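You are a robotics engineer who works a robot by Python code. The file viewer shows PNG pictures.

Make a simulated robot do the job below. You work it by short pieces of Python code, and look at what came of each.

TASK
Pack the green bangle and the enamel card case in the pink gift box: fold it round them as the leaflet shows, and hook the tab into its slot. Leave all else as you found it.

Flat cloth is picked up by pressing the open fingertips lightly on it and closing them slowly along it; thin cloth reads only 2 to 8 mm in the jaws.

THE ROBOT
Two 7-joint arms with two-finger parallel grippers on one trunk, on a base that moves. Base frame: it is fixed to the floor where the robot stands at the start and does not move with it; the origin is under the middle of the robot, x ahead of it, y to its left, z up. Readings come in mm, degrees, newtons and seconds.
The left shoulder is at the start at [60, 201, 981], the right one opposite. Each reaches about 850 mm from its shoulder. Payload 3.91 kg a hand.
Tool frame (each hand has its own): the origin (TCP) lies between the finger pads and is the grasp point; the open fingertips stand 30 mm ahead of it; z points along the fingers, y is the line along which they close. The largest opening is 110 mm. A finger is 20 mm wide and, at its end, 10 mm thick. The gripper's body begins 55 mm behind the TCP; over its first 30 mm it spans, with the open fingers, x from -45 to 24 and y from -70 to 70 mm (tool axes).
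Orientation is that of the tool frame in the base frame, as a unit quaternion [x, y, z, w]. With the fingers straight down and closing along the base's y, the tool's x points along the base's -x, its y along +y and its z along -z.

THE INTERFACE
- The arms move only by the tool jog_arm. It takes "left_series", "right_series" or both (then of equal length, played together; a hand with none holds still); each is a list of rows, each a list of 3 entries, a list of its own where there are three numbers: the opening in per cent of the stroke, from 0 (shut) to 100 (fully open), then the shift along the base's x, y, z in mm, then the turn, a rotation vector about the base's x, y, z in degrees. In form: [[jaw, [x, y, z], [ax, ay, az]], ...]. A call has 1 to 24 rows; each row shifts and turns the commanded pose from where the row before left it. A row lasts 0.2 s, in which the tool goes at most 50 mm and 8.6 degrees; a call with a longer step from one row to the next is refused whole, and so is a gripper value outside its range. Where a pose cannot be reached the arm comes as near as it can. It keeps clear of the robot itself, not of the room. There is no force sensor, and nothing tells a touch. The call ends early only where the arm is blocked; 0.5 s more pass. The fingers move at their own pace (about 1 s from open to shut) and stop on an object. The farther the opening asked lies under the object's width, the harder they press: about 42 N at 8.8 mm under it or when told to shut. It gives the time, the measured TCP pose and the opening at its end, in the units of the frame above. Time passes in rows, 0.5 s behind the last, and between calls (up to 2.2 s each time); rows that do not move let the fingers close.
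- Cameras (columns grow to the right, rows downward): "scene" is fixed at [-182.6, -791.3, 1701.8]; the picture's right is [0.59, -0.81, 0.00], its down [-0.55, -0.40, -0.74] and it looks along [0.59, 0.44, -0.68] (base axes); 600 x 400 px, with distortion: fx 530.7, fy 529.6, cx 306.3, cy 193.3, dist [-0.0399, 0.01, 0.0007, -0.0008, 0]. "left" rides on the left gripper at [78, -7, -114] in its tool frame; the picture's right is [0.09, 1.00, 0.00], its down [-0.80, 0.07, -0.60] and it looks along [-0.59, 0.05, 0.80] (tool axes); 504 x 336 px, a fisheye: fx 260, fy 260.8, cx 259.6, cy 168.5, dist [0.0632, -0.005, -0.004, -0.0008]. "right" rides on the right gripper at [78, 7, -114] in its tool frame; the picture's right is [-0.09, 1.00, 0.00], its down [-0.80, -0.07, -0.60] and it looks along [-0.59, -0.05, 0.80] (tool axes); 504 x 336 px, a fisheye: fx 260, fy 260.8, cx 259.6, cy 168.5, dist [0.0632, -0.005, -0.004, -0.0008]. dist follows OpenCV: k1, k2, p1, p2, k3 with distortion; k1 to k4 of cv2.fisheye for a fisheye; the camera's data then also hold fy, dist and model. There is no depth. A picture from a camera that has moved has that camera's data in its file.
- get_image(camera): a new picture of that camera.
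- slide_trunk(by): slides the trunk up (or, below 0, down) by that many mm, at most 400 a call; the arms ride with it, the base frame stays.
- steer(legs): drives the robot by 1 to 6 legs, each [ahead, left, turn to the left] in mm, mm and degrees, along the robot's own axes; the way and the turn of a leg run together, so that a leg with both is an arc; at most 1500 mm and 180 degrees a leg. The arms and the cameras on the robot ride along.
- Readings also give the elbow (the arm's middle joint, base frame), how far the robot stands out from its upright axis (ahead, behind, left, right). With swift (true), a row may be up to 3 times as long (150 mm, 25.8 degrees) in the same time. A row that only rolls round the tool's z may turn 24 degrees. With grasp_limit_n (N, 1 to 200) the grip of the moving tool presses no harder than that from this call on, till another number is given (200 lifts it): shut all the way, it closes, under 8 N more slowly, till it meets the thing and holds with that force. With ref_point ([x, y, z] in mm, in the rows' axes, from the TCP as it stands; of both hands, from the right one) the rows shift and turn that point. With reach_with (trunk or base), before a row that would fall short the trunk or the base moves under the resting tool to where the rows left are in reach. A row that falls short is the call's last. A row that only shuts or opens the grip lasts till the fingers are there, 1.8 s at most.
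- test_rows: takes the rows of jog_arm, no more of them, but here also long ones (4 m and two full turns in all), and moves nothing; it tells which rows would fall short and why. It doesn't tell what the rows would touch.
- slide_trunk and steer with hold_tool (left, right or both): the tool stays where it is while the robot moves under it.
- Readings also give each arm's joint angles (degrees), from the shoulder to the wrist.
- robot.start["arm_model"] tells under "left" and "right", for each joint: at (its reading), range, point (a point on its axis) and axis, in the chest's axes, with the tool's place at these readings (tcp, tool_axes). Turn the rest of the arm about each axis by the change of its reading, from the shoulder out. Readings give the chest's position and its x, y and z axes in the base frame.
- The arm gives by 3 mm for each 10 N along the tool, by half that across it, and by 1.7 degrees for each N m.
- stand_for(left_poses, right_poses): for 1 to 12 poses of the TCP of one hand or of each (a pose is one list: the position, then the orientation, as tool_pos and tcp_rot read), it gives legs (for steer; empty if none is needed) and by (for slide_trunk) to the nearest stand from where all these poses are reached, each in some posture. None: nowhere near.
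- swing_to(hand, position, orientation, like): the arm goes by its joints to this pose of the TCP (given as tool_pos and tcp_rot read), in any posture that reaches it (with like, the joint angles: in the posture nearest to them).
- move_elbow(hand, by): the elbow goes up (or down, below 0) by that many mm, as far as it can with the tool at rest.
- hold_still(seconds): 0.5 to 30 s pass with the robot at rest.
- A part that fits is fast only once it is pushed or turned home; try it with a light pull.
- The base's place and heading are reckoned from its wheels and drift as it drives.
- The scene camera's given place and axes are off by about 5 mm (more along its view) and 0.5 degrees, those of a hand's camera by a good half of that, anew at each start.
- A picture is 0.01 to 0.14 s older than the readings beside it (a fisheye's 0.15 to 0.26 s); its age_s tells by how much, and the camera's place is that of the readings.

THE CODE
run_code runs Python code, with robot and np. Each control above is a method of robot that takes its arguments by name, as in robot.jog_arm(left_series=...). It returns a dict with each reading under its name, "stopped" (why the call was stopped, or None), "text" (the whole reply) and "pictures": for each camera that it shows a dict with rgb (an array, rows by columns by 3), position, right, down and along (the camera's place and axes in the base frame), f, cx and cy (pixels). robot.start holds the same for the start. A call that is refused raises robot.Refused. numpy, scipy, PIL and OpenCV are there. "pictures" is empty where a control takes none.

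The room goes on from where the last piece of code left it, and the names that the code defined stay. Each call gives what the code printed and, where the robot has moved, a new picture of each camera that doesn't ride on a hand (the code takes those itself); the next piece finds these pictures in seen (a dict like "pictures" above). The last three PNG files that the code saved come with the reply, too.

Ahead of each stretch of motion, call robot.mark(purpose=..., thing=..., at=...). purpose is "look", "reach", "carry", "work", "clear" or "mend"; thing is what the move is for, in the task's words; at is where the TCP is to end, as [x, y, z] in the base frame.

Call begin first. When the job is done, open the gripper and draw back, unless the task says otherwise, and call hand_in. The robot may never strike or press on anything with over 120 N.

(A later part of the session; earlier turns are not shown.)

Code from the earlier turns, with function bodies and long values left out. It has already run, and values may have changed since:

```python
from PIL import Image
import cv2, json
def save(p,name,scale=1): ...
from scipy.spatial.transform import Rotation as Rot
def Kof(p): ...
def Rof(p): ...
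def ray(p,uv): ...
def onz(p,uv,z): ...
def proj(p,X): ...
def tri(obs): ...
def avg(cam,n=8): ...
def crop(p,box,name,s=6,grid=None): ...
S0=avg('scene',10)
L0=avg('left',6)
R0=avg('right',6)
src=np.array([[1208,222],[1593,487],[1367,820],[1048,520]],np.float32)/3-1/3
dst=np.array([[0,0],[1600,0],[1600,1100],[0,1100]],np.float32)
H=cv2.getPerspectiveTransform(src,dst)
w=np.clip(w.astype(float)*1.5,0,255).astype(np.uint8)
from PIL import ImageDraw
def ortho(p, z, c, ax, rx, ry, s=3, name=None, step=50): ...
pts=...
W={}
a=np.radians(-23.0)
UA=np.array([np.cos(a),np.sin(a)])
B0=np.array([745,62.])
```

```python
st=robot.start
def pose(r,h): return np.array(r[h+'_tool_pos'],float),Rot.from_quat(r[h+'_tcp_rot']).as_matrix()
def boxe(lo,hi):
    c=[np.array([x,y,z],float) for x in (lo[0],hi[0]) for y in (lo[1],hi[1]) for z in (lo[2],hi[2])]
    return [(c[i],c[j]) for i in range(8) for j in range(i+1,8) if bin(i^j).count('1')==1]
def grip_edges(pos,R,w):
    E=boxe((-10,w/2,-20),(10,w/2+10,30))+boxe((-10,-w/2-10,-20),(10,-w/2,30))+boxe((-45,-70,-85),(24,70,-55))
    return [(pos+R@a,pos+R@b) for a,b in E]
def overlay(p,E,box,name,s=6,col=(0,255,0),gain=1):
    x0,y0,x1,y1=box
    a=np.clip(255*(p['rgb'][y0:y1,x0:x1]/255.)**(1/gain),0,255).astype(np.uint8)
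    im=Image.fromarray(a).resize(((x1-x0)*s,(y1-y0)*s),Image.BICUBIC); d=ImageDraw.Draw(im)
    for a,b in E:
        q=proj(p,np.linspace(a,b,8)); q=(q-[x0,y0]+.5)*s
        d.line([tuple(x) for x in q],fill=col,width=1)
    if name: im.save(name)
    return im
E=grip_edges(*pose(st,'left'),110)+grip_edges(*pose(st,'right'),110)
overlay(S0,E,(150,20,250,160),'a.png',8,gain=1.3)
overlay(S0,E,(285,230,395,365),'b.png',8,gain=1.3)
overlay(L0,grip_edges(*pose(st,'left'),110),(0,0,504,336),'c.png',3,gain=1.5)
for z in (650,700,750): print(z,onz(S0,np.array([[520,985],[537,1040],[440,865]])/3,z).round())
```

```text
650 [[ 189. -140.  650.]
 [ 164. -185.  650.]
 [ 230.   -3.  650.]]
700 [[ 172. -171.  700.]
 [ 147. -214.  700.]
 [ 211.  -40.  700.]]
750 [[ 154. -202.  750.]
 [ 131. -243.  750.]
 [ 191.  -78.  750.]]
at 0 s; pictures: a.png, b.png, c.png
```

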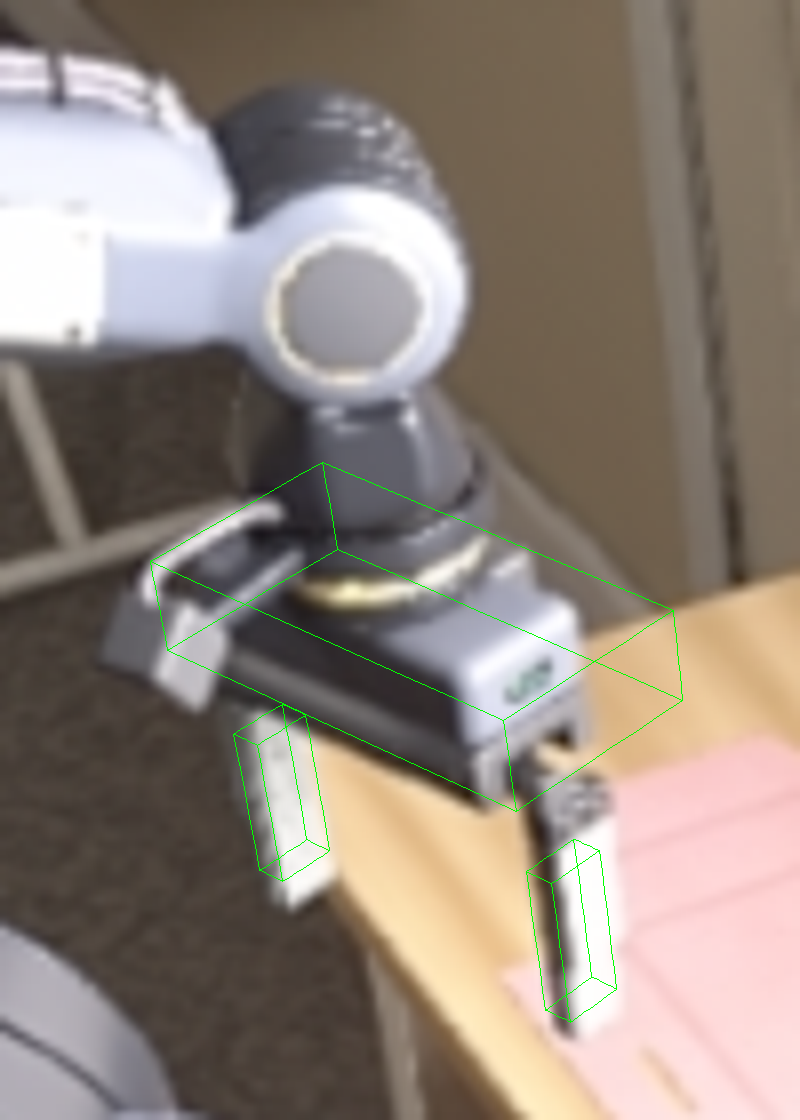

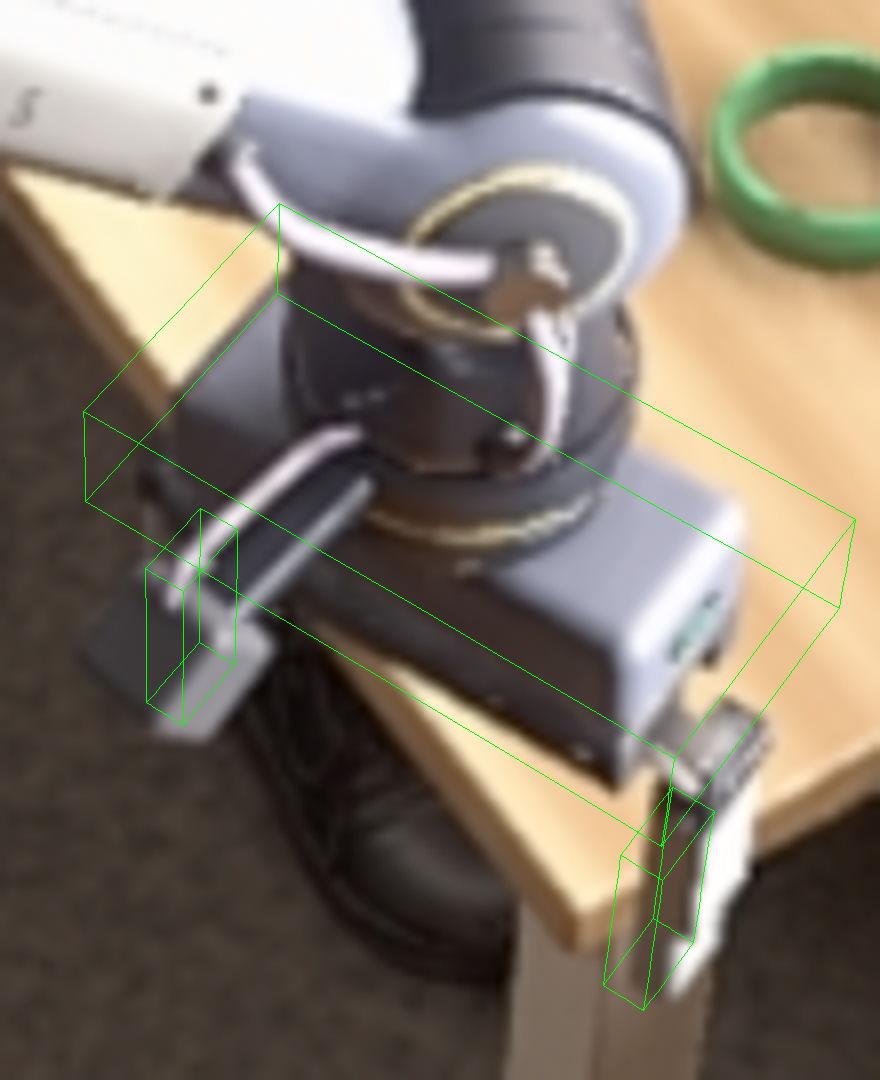

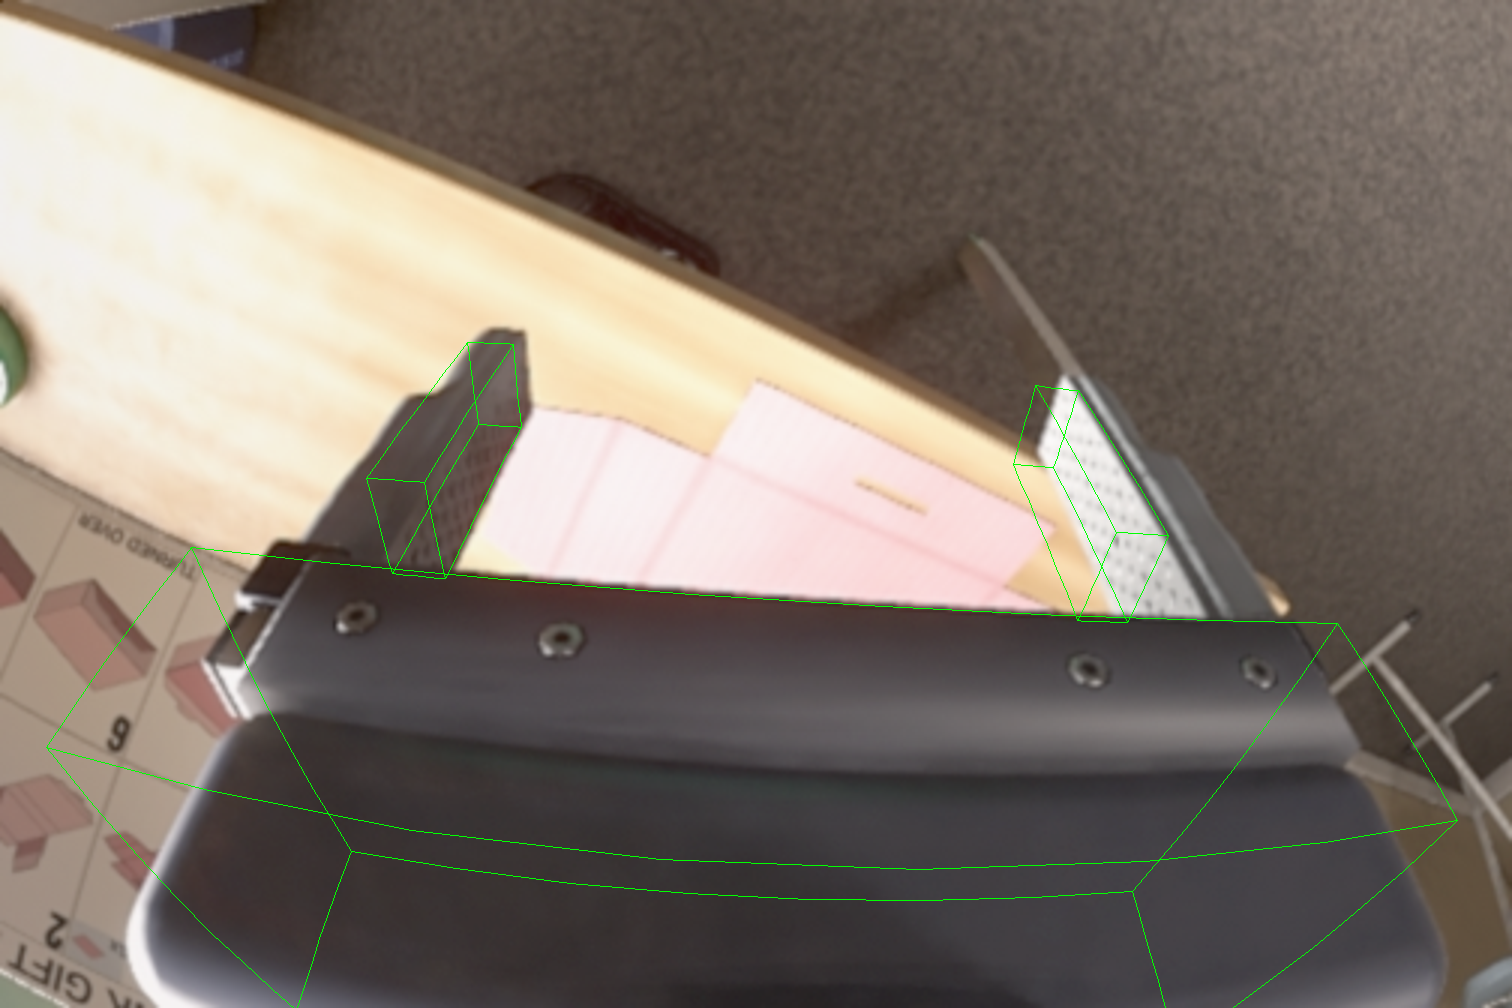

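```python
VA=np.array([-UA[1],UA[0]])
def toT(X):
    X=np.array(X,float).reshape(-1,3); d=X[:,:2]-B0
    return np.c_[d@UA,d@VA,X[:,2]]
print('leg foot L',toT(onz(L0,[(327,80),(322,84)],0)).round(),toT(onz(S0,[(680/3,810/3)],0)).round())
print('leg foot R',toT(onz(R0,[(533/2,101/2),(876/2,243/2)],0)).round())
print('shoe',toT(onz(L0,[(380/2,116/2),(470/2,165/2)],30)).round(),toT(onz(R0,[(660/2,233/2)],30)).round(),toT(onz(S0,[(1020/3,1055/3)],20)).round())
for z in (100,200,300):
    print('base',z,onz(R0,np.array([(705,0),(760,28),(850,38),(915,43),(950,25),(961,0)])/2,z).round().tolist(), onz(S0,np.array([(495,1090),(640,1195)])/3,z).round().tolist())
crop(L0,(0,140,110,336),'a.png',6)
AM=st['arm_model']
def fk(h,q):
    m=AM[h]; R=np.eye(3); t=np.zeros(3); pts=[];axs=[]
    for i in range(7):
        a=np.array(m['axis'][i]); a=a/np.linalg.norm(a); p=np.array(m['point'][i])
        pts.append(R@p+t); axs.append(R@a)
        Ri=Rot.from_rotvec(a*np.radians(q[i]-m['at'][i])).as_matrix()
        t=t+R@(p-Ri@p); R=R@Ri
    return R@np.array(m['tcp'])+t, R@np.array(m['tool_axes']).T, np.array(pts), np.array(axs)
print(fk('left',AM['left']['at'])[:2])
print(fk('left',[0]*7),fk('right',[0]*7))
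```

```text
leg foot L [[-121.  244.    0.]
 [ -95.  235.    0.]] [[-91. 211.   0.]]
leg foot R [[-106. -669.    0.]
 [-109.  244.    0.]]
shoe [[  57. -310.   30.]
 [  71.  -99.   30.]] [[  64. -321.   30.]] [[  94. -350.   20.]]
base 100 [[198.0, -205.0, 100.0], [244.0, -101.0, 100.0], [248.0, 89.0, 100.0], [241.0, 247.0, 100.0], [191.0, 335.0, 100.0], [135.0, 358.0, 100.0]] [[273.0, 123.0, 100.0], [279.0, -90.0, 100.0]]
base 200 [[197.0, -239.0, 200.0], [238.0, -145.0, 200.0], [242.0, 24.0, 200.0], [235.0, 166.0, 200.0], [191.0, 244.0, 200.0], [141.0, 265.0, 200.0]] [[244.0, 66.0, 200.0], [250.0, -134.0, 200.0]]
base 300 [[196.0, -272.0, 300.0], [232.0, -190.0, 300.0], [235.0, -40.0, 300.0], [229.0, 84.0, 300.0], [190.0, 153.0, 300.0], [146.0, 172.0, 300.0]] [[216.0, 9.0, 300.0], [221.0, -178.0, 300.0]]
(array([504.9,  23.7, -10.8]), array([[-1.    ,  0.    ,  0.0021],
       [ 0.    ,  1.    , -0.0011],
       [-0.0021, -0.0011, -1.    ]]))
(array([ 57.15176678, 496.52155552, 802.91467226]), array([[ 1.00000105e+00,  3.66055265e-04, -1.47377174e-03],
       [ 1.65245737e-04,  9.39012441e-01,  3.43885650e-01],
       [ 1.50897496e-03, -3.43884736e-01,  9.39013369e-01]]), array([[ 5.87000000e+01,  1.47100000e+02, -1.51000000e+02],
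       [ 5.84678443e+01,  2.02511988e+02,  9.55580221e-02],
       [ 5.83366763e+01,  2.37360328e+02,  9.53377546e+01],
       [ 5.80034662e+01,  3.18702645e+02,  3.17477860e+02],
       [ 5.78507667e+01,  3.53065772e+02,  4.11200654e+02],
       [ 5.74717779e+01,  4.25985552e+02,  6.10431280e+02],
       [ 5.73672448e+01,  4.50145323e+02,  6.76130097e+02]]), array([[-1.50000716e-03,  3.43901640e-01,  9.39004479e-01],
       [ 4.86798190e-04,  9.38997848e-01, -3.43922672e-01],
       [ 1.44361433e-03, -3.43983707e-01, -9.38974507e-01],
       [ 3.63221541e-04,  9.38979622e-01, -3.43972583e-01],
       [ 1.51280125e-03, -3.43968315e-01, -9.38980037e-01],
       [ 3.55248531e-04,  9.38994416e-01, -3.43932204e-01],
       [ 1.47376760e-03, -3.43884684e-01, -9.39010731e-01]])) (array([  57.19397409, -492.55585107,  804.03639144]), array([[ 1.00000101e+00, -4.49012872e-04, -1.47577513e-03],
       [-8.03126594e-05,  9.39765626e-01, -3.41822011e-01],
       [ 1.54115296e-03,  3.41820972e-01,  9.39766543e-01]]), array([[ 5.87000000e+01, -1.45300000e+02, -1.50700000e+02],
       [ 5.84827277e+01, -2.00273767e+02,  5.09516053e-01],
       [ 5.83416399e+01, -2.35055740e+02,  9.58367127e+01],
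       [ 5.80157908e+01, -3.15916012e+02,  3.18156415e+02],
       [ 5.78107342e+01, -3.49996501e+02,  4.11985879e+02],
       [ 5.75663899e+01, -4.22548723e+02,  6.11360089e+02],
       [ 5.74097255e+01, -4.46455466e+02,  6.77151373e+02]]), array([[ 1.49990858e-03,  3.41879163e-01, -9.39742724e-01],
       [-4.38379719e-04,  9.39751170e-01,  3.41858956e-01],
       [-1.45450672e-03, -3.41839379e-01,  9.39757268e-01],
       [-5.42824260e-04,  9.39752890e-01,  3.41854077e-01],
       [-1.53726388e-03, -3.41837236e-01,  9.39757916e-01],
       [-4.35373573e-04,  9.39748771e-01,  3.41865556e-01],
       [-1.47577098e-03, -3.41821050e-01,  9.39763902e-01]]))
at 0 s; pictures: a.png
```

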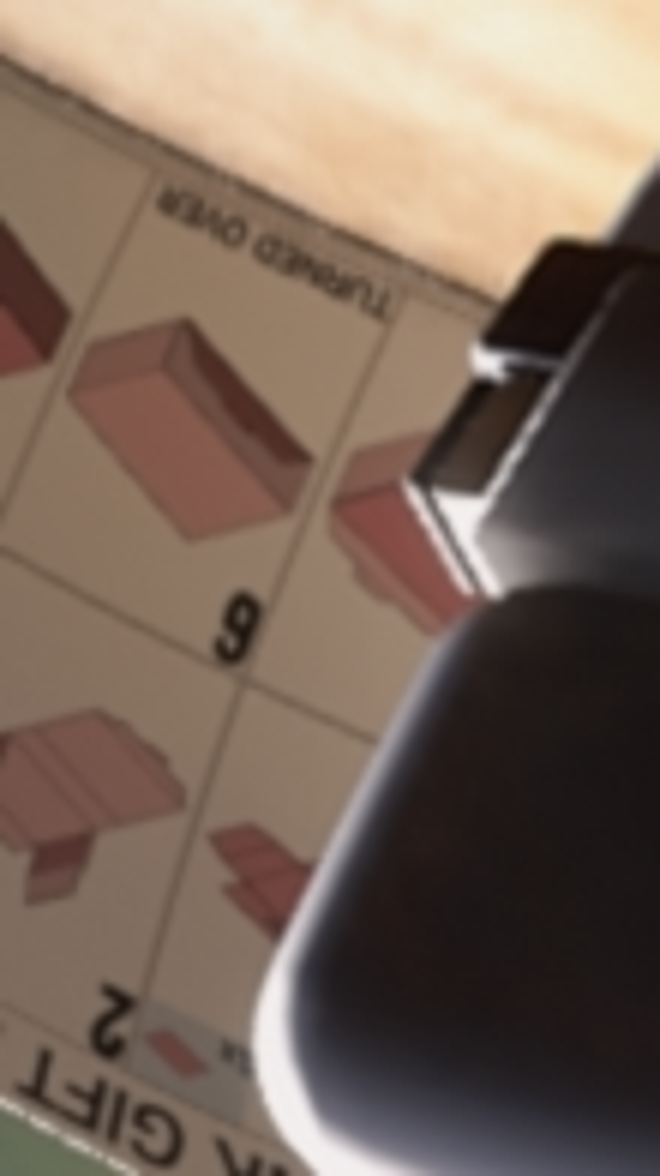

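```python
def show(r,keys=('stopped','time','left_tool_pos','left_tcp_rot','left_grip_width','left_joint angles','right_tool_pos','right_tcp_rot','right_grip_width','right_joint angles','robot x, y, heading','chest position')):
    for k in keys: print(k,r.get(k))
robot.mark(purpose='reach',thing='green bangle',at=[365,-405,929])
r=robot.steer(legs=[[286,248,-23.1]]); show(r)
S1=avg('scene',6);L1=avg('left',4);R1=avg('right',4); r1=r
save(L1,'l.png',3);save(R1,'r.png',3)
print(toT([r['robot x, y, heading']]))
```

```text
stopped None
time 2.7
left_tool_pos [807.3, 7.7, 967.8]
left_tcp_rot [0.199, 0.98, 0.001, 0.0]
left_grip_width 110.1
left_joint angles [-28.4, 41.2, -1.1, 74.3, -17.7, 74.8, 33.7]
right_tool_pos [370.9, -405.3, 929.7]
right_tcp_rot [0.199, 0.98, 0.001, -0.001]
right_grip_width 110.0
right_joint angles [46.2, 4.0, -5.2, 100.7, -13.9, 60.2, -46.0]
robot x, y, heading [330.9, 188.3, -22.7]
chest position [331.6, 182.4, 980.9]
[[-430.53040134  -45.54199732  -22.7       ]]
at 3 s; pictures: scene, l.png, r.png
```

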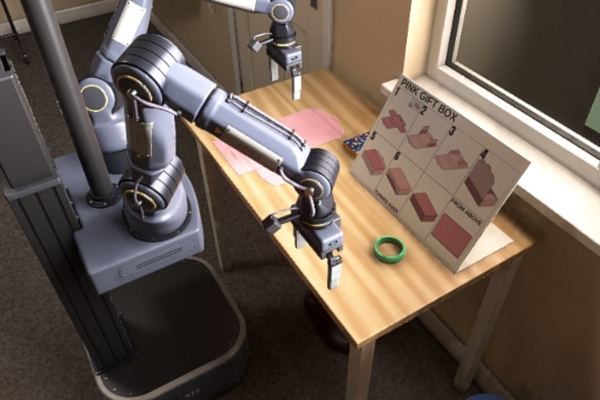

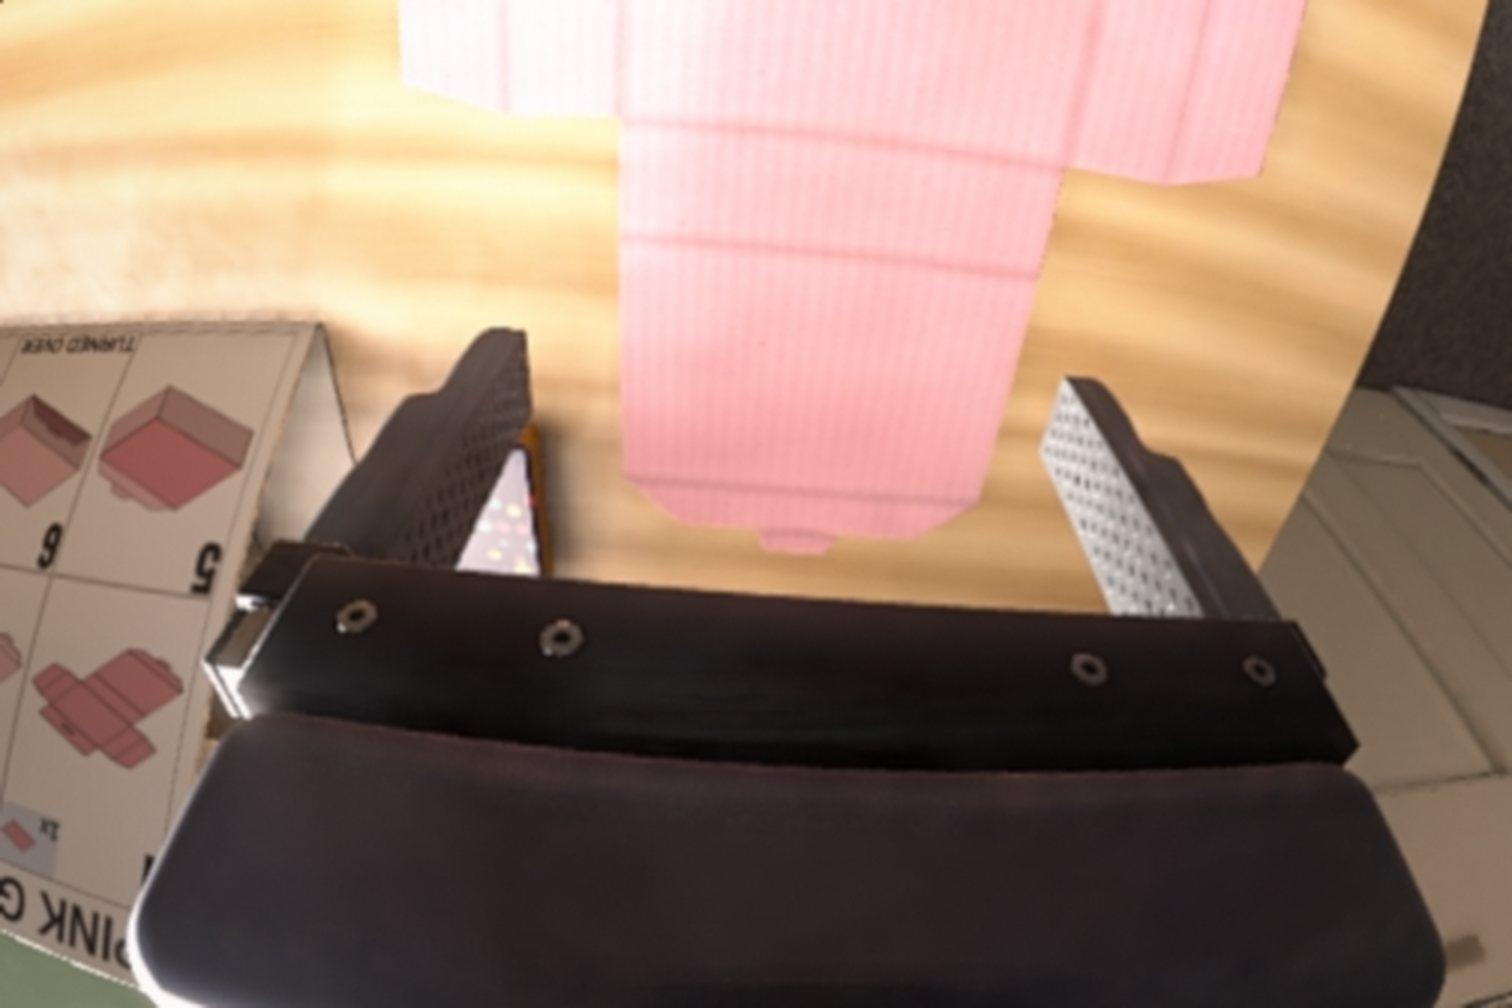

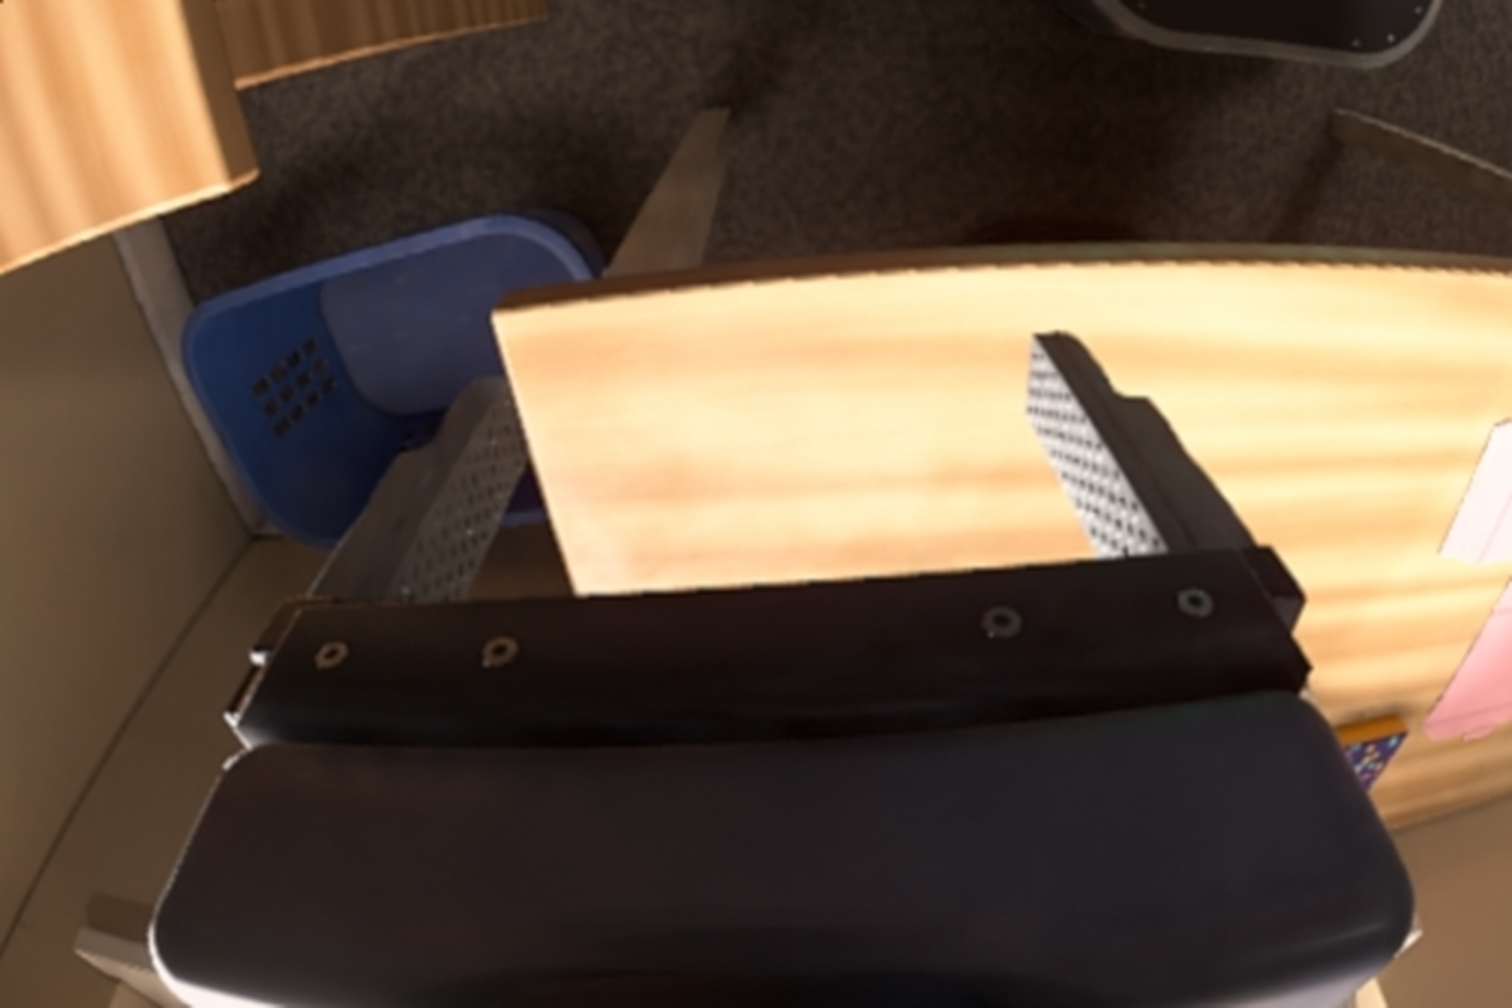

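```python
crop(L1,(195,145,340,195),'a.png',11)
ortho(L1,755,B0,UA,(0,320),(-280,220),3.2,'b.png',20)
im=Image.new('RGB',(1600,1200))
for i,(p,b) in enumerate([(L1,(145,100,195,150)),(L1,(335,115,385,165)),(R1,(140,115,190,165)),(R1,(330,100,380,150))]):
    im.paste(overlay(p,[],b,None,12,gain=1.5),((i%2)*800,(i//2)*600))
im.save('c.png')
```

```text
at 3 s; pictures: a.png, b.png, c.png
```

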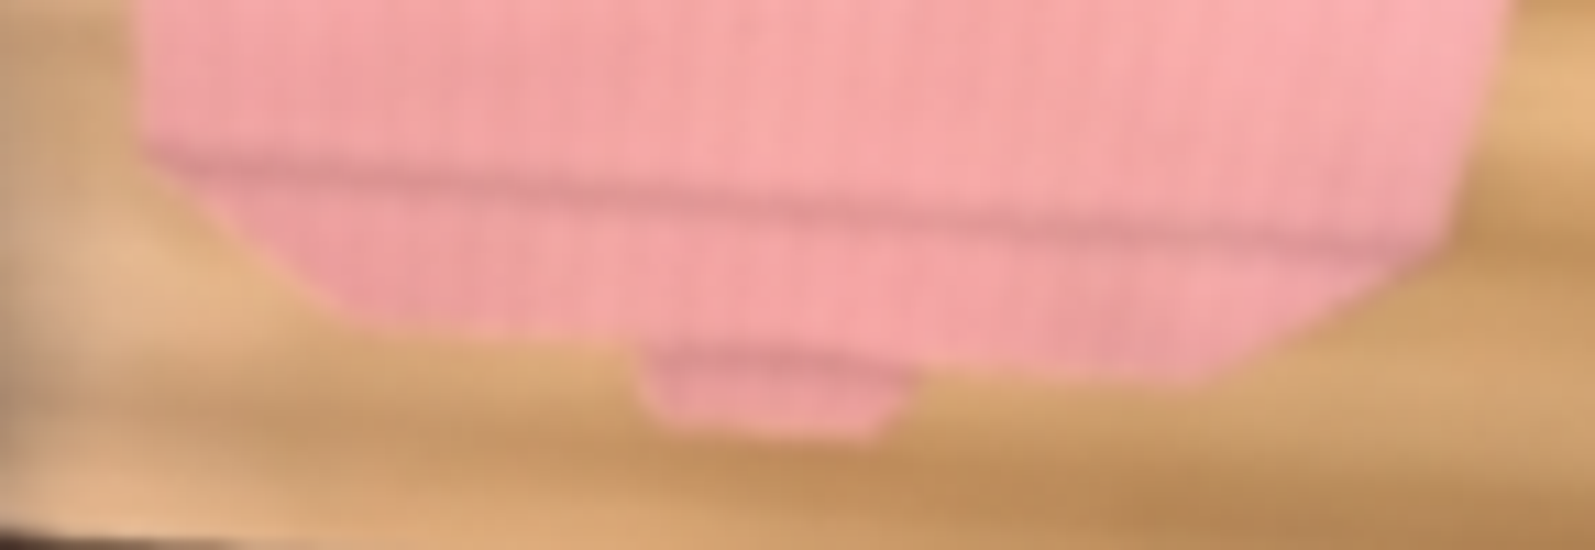

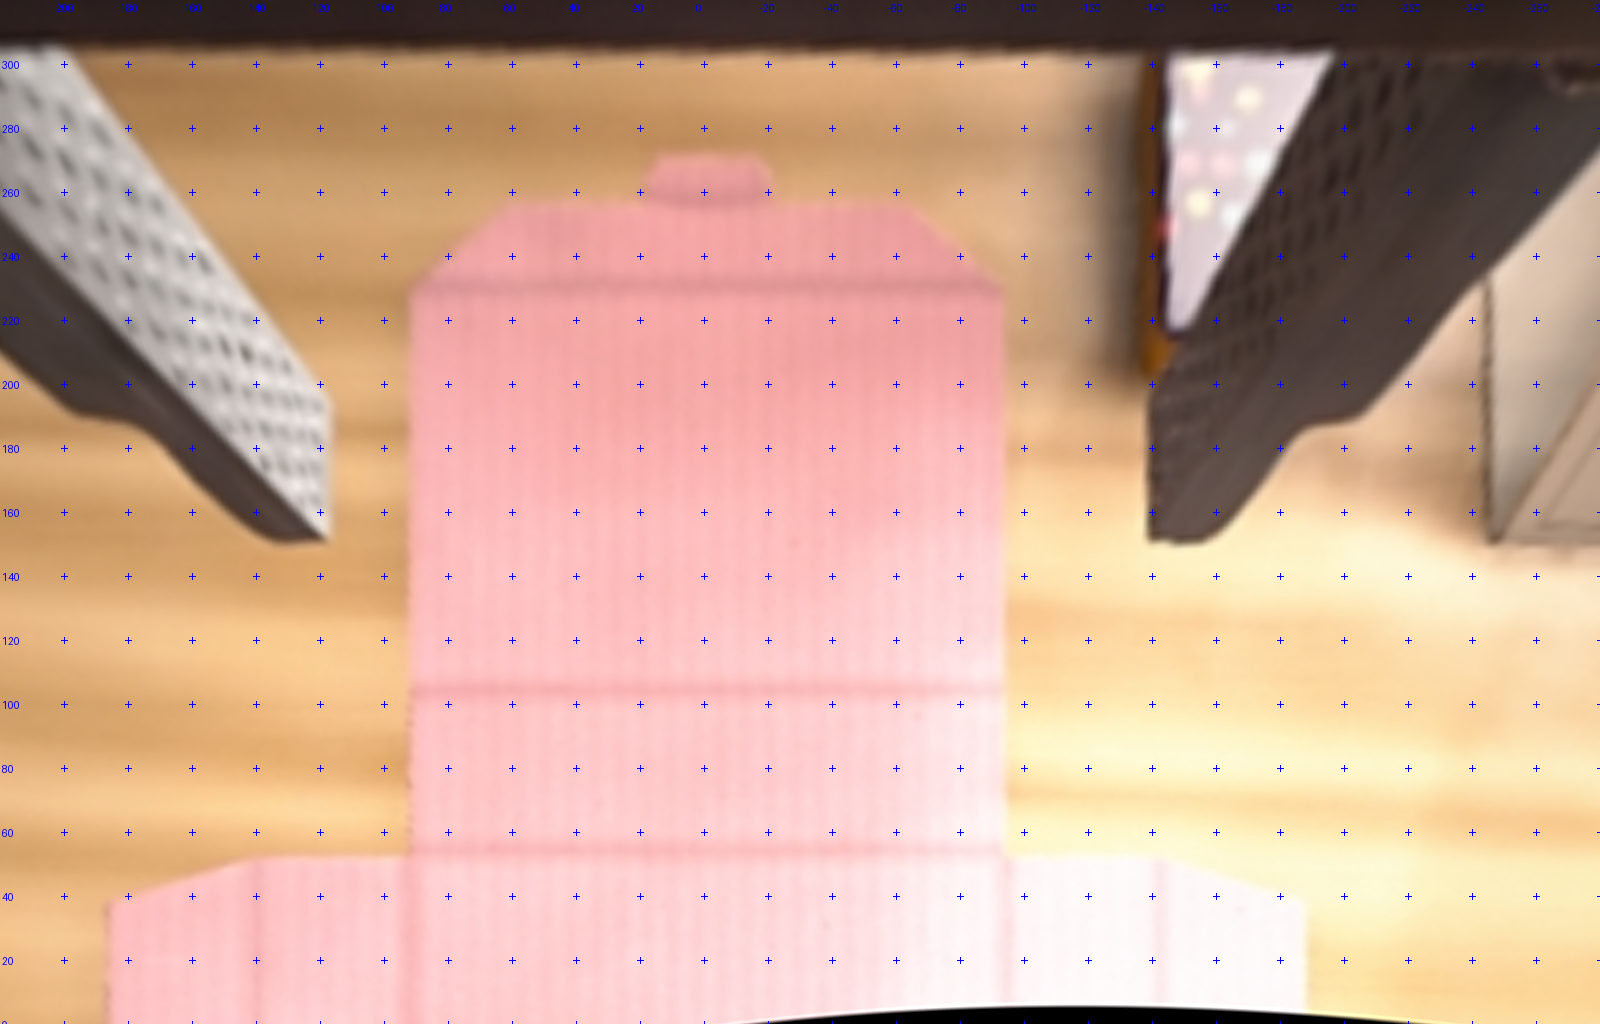

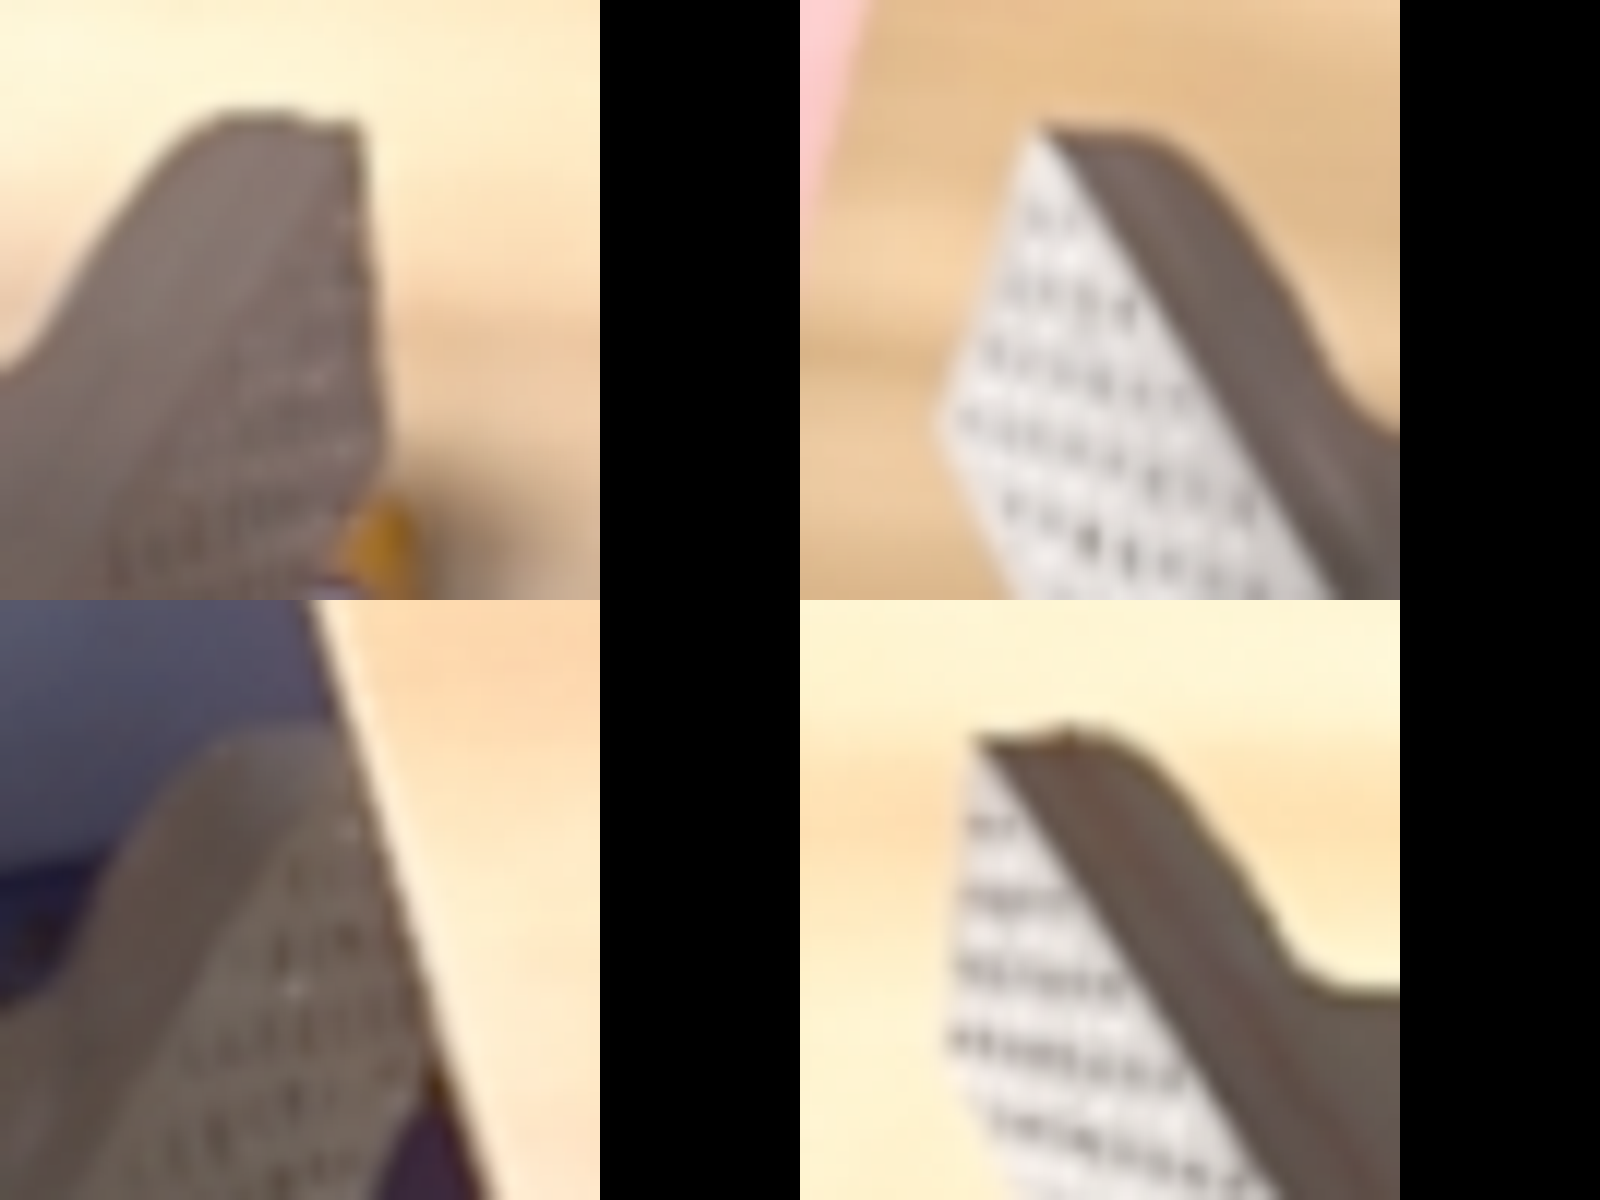

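```python
from scipy.spatial.transform import Slerp
RT=np.array([[UA[0],VA[0],0],[UA[1],VA[1],0],[0,0,1.]]); OT=np.array([B0[0],B0[1],0.])
def toB(x): return OT+np.array(x,float)@RT.T
def unit(x): x=np.array(x,float); return x/np.linalg.norm(x)
def ori(z,x):
    z=unit(z); x=np.array(x,float); x=unit(x-z*(x@z)); return np.c_[x,np.cross(z,x),z]
def rv(ax,deg): return Rot.from_rotvec(unit(ax)*np.radians(deg)).as_matrix()
EU,EV,EZ=np.eye(3)
DOWN=ori(-EZ,-EU)
def poseT(r,h):
    p,R=pose(r,h); return toT(p)[0],RT.T@R
CMD={}; JAW={'left':100,'right':100}; last=r1
def sync(r=None,hs=('left','right')):
    r=r or last
    for h in hs: CMD[h]=poseT(r,h)
sync()
def seg(a,b,n,ease=True):
    (p0,R0_,j0),(p1,R1_,j1)=a,b
    w=Rot.from_matrix(R1_@R0_.T).as_rotvec(); out=[]
    for i in range(1,n+1):
        s=i/n
        if ease: s=0.5*s+0.5*(0.5-0.5*np.cos(np.pi*s))
        out.append((np.array(p0,float)+(np.array(p1,float)-p0)*s,Rot.from_rotvec(w*s).as_matrix()@R0_,j0+(j1-j0)*s))
    return out
def cur(h): return (CMD[h][0],CMD[h][1],JAW[h])
def path(h,wps,v=38,w=6.4,start=None):
    a=start or cur(h); out=[]
    for wp in wps:
        b=(np.array(wp[0],float),a[1] if wp[1] is None else wp[1],a[2] if wp[2] is None else wp[2])
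        n=max(1,int(np.ceil(np.linalg.norm(b[0]-a[0])/v)),int(np.ceil(np.degrees(Rot.from_matrix(b[1]@a[1].T).magnitude())/w)))
        if len(wp)>3: n=max(n,wp[3])
        out+=seg(a,b,n); a=b
    return out
def rows_of(h,ps,start=None):
    p,R=(start or CMD[h])[:2]; rows=[]
    for q,Q,j in ps:
        rows.append([float(np.clip(j,0,100)),(RT@(q-p)).round(3).tolist(),np.degrees(RT@Rot.from_matrix(Q@R.T).as_rotvec()).round(3).tolist()]); p,R=q,Q
    return rows
def rep(r):
    if r.get('stopped'): print('STOPPED',r['stopped'])
    for h in ('left','right'):
        p,R=poseT(r,h); e=np.degrees(Rot.from_matrix(R@CMD[h][1].T).as_rotvec())
        print(h,'T',p.round(1),'err',(p-CMD[h][0]).round(1),e.round(1),'w',r[h+'_grip_width'],'q',r[h+'_joint angles'])
    print('t',r['time'],'chest',toT(r['chest position'])[0].round(1))
def run(left=None,right=None,quiet=False,**kw):
    global last
    P_={h:list(p) for h,p in (('left',left),('right',right)) if p}
    n=max(len(p) for p in P_.values())
    for h in P_: P_[h]+= [P_[h][-1]]*(n-len(P_[h]))
    k=int(np.ceil(n/24)); m=int(np.ceil(n/k))
    for i in range(0,n,m):
        a={h+'_series':rows_of(h,P_[h][i:i+m]) for h in P_}
        r=robot.jog_arm(**a,**kw); last=r
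        for h in P_:
            e=P_[h][i:i+m][-1]; CMD[h]=(e[0],e[1]); JAW[h]=e[2]
        if r.get('stopped'):
            print(r['text']); break
    if not quiet: rep(r)
    return r
def test(left=None,right=None):
    a={h+'_series':rows_of(h,p) for h,p in (('left',left),('right',right)) if p}
    print(robot.test_rows(**a)['text'])
def mark(purpose,thing,at): robot.mark(purpose=purpose,thing=thing,at=[float(x) for x in toB(at).round()])
VIEWS=[]
def look(h,n=3,name=None,s=3):
    p=avg(h,n); p['r']=last; p['h']=h; VIEWS.append(p)
    if name: save(p,name,s)
    return p
print(CMD)
print(toT(onz(S0,[(1169/3-.3,740/3-.3)],775)))
crop(S1,(40,130,260,320),'a.png',5)
```

```text
{'left': (array([ 78.56415265, -25.64086424, 967.8       ]), array([[-9.99999638e-01, -7.50727109e-04, -3.99471281e-04],
       [-7.51508569e-04,  9.99997797e-01,  1.95969658e-03],
       [ 3.97999204e-04,  1.95999608e-03, -9.99998000e-01]])), 'right': (array([-161.77220933, -576.32443319,  929.7       ]), array([[-9.99996936e-01, -7.49276084e-04, -2.35916550e-03],
       [-7.52958092e-04,  9.99998499e-01,  1.56022374e-03],
       [ 2.35799293e-03,  1.56199531e-03, -9.99996000e-01]]))}
[[  68.55290867 -537.63756715  775.        ]]
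at 3 s; pictures: a.png
```

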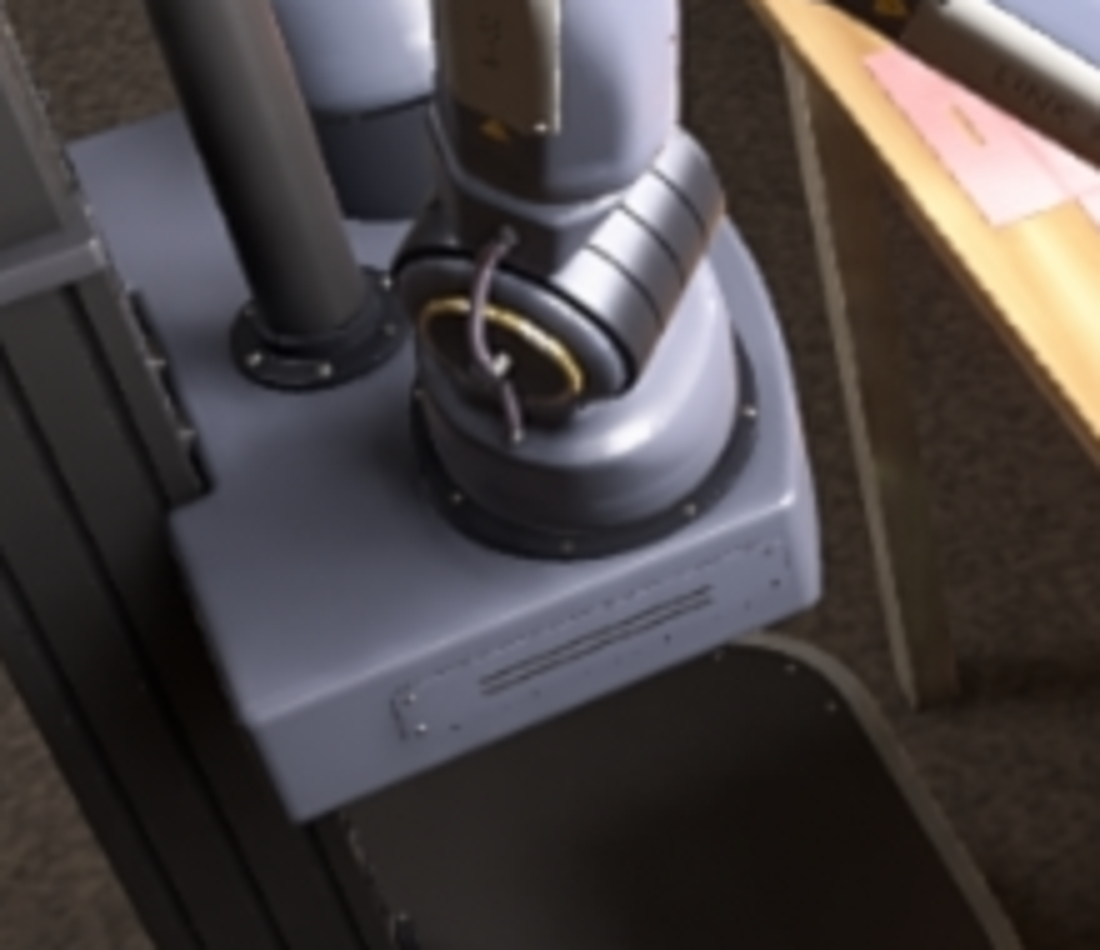

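```python
def torob(X,r):
    x,y,h=r['robot x, y, heading']; c,s=np.cos(np.radians(h)),np.sin(np.radians(h)); d=X[...,:2]-[x,y]
    return np.c_[d[:,0]*c+d[:,1]*s,-d[:,0]*s+d[:,1]*c,X[:,2]]
for z in (650,700,750,800):
    print(torob(onz(S0,[(520/3,985/3)],z),st).round(),torob(onz(S1,[(198,231),(186,175)],z),r1).round())
Lp=path('left',[((88,0,850),DOWN,100,8)])
Rp=path('right',[((62,-541,850),DOWN,100,8)])
test(Lp,Rp)
mark('reach','green bangle',(62,-541,850))
run(Lp,Rp)
L2=look('left',4,'l.png');R2=look('right',4,'r.png');S2=avg('scene',6);r2=last
```

```text
[[ 187. -140.  650.]] [[165. -99. 650.]
 [224. 139. 650.]]
[[ 170. -171.  700.]] [[ 152. -147.  700.]
 [ 209.   80.  700.]]
[[ 152. -202.  750.]] [[ 140. -195.  750.]
 [ 194.   21.  750.]]
[[ 134. -233.  800.]] [[ 127. -242.  800.]
 [ 178.  -38.  800.]]
every row is in reach
left T [ 87.5   1.5 851.4] err [-0.5  1.5  1.4] [0.1 0.  0. ] w 110.1 q [-22.5, 48.0, -3.2, 83.4, -19.6, 57.3, 32.1]
right T [  61.3 -541.4  852.2] err [-0.7 -0.4  2.2] [0.1 0.1 0. ] w 110.0 q [29.6, 36.0, -0.9, 72.7, -18.9, 62.2, -22.7]
t 5.5 chest [-427.1  -50.8  980.9]
at 6 s; pictures: scene, l.png, r.png
```

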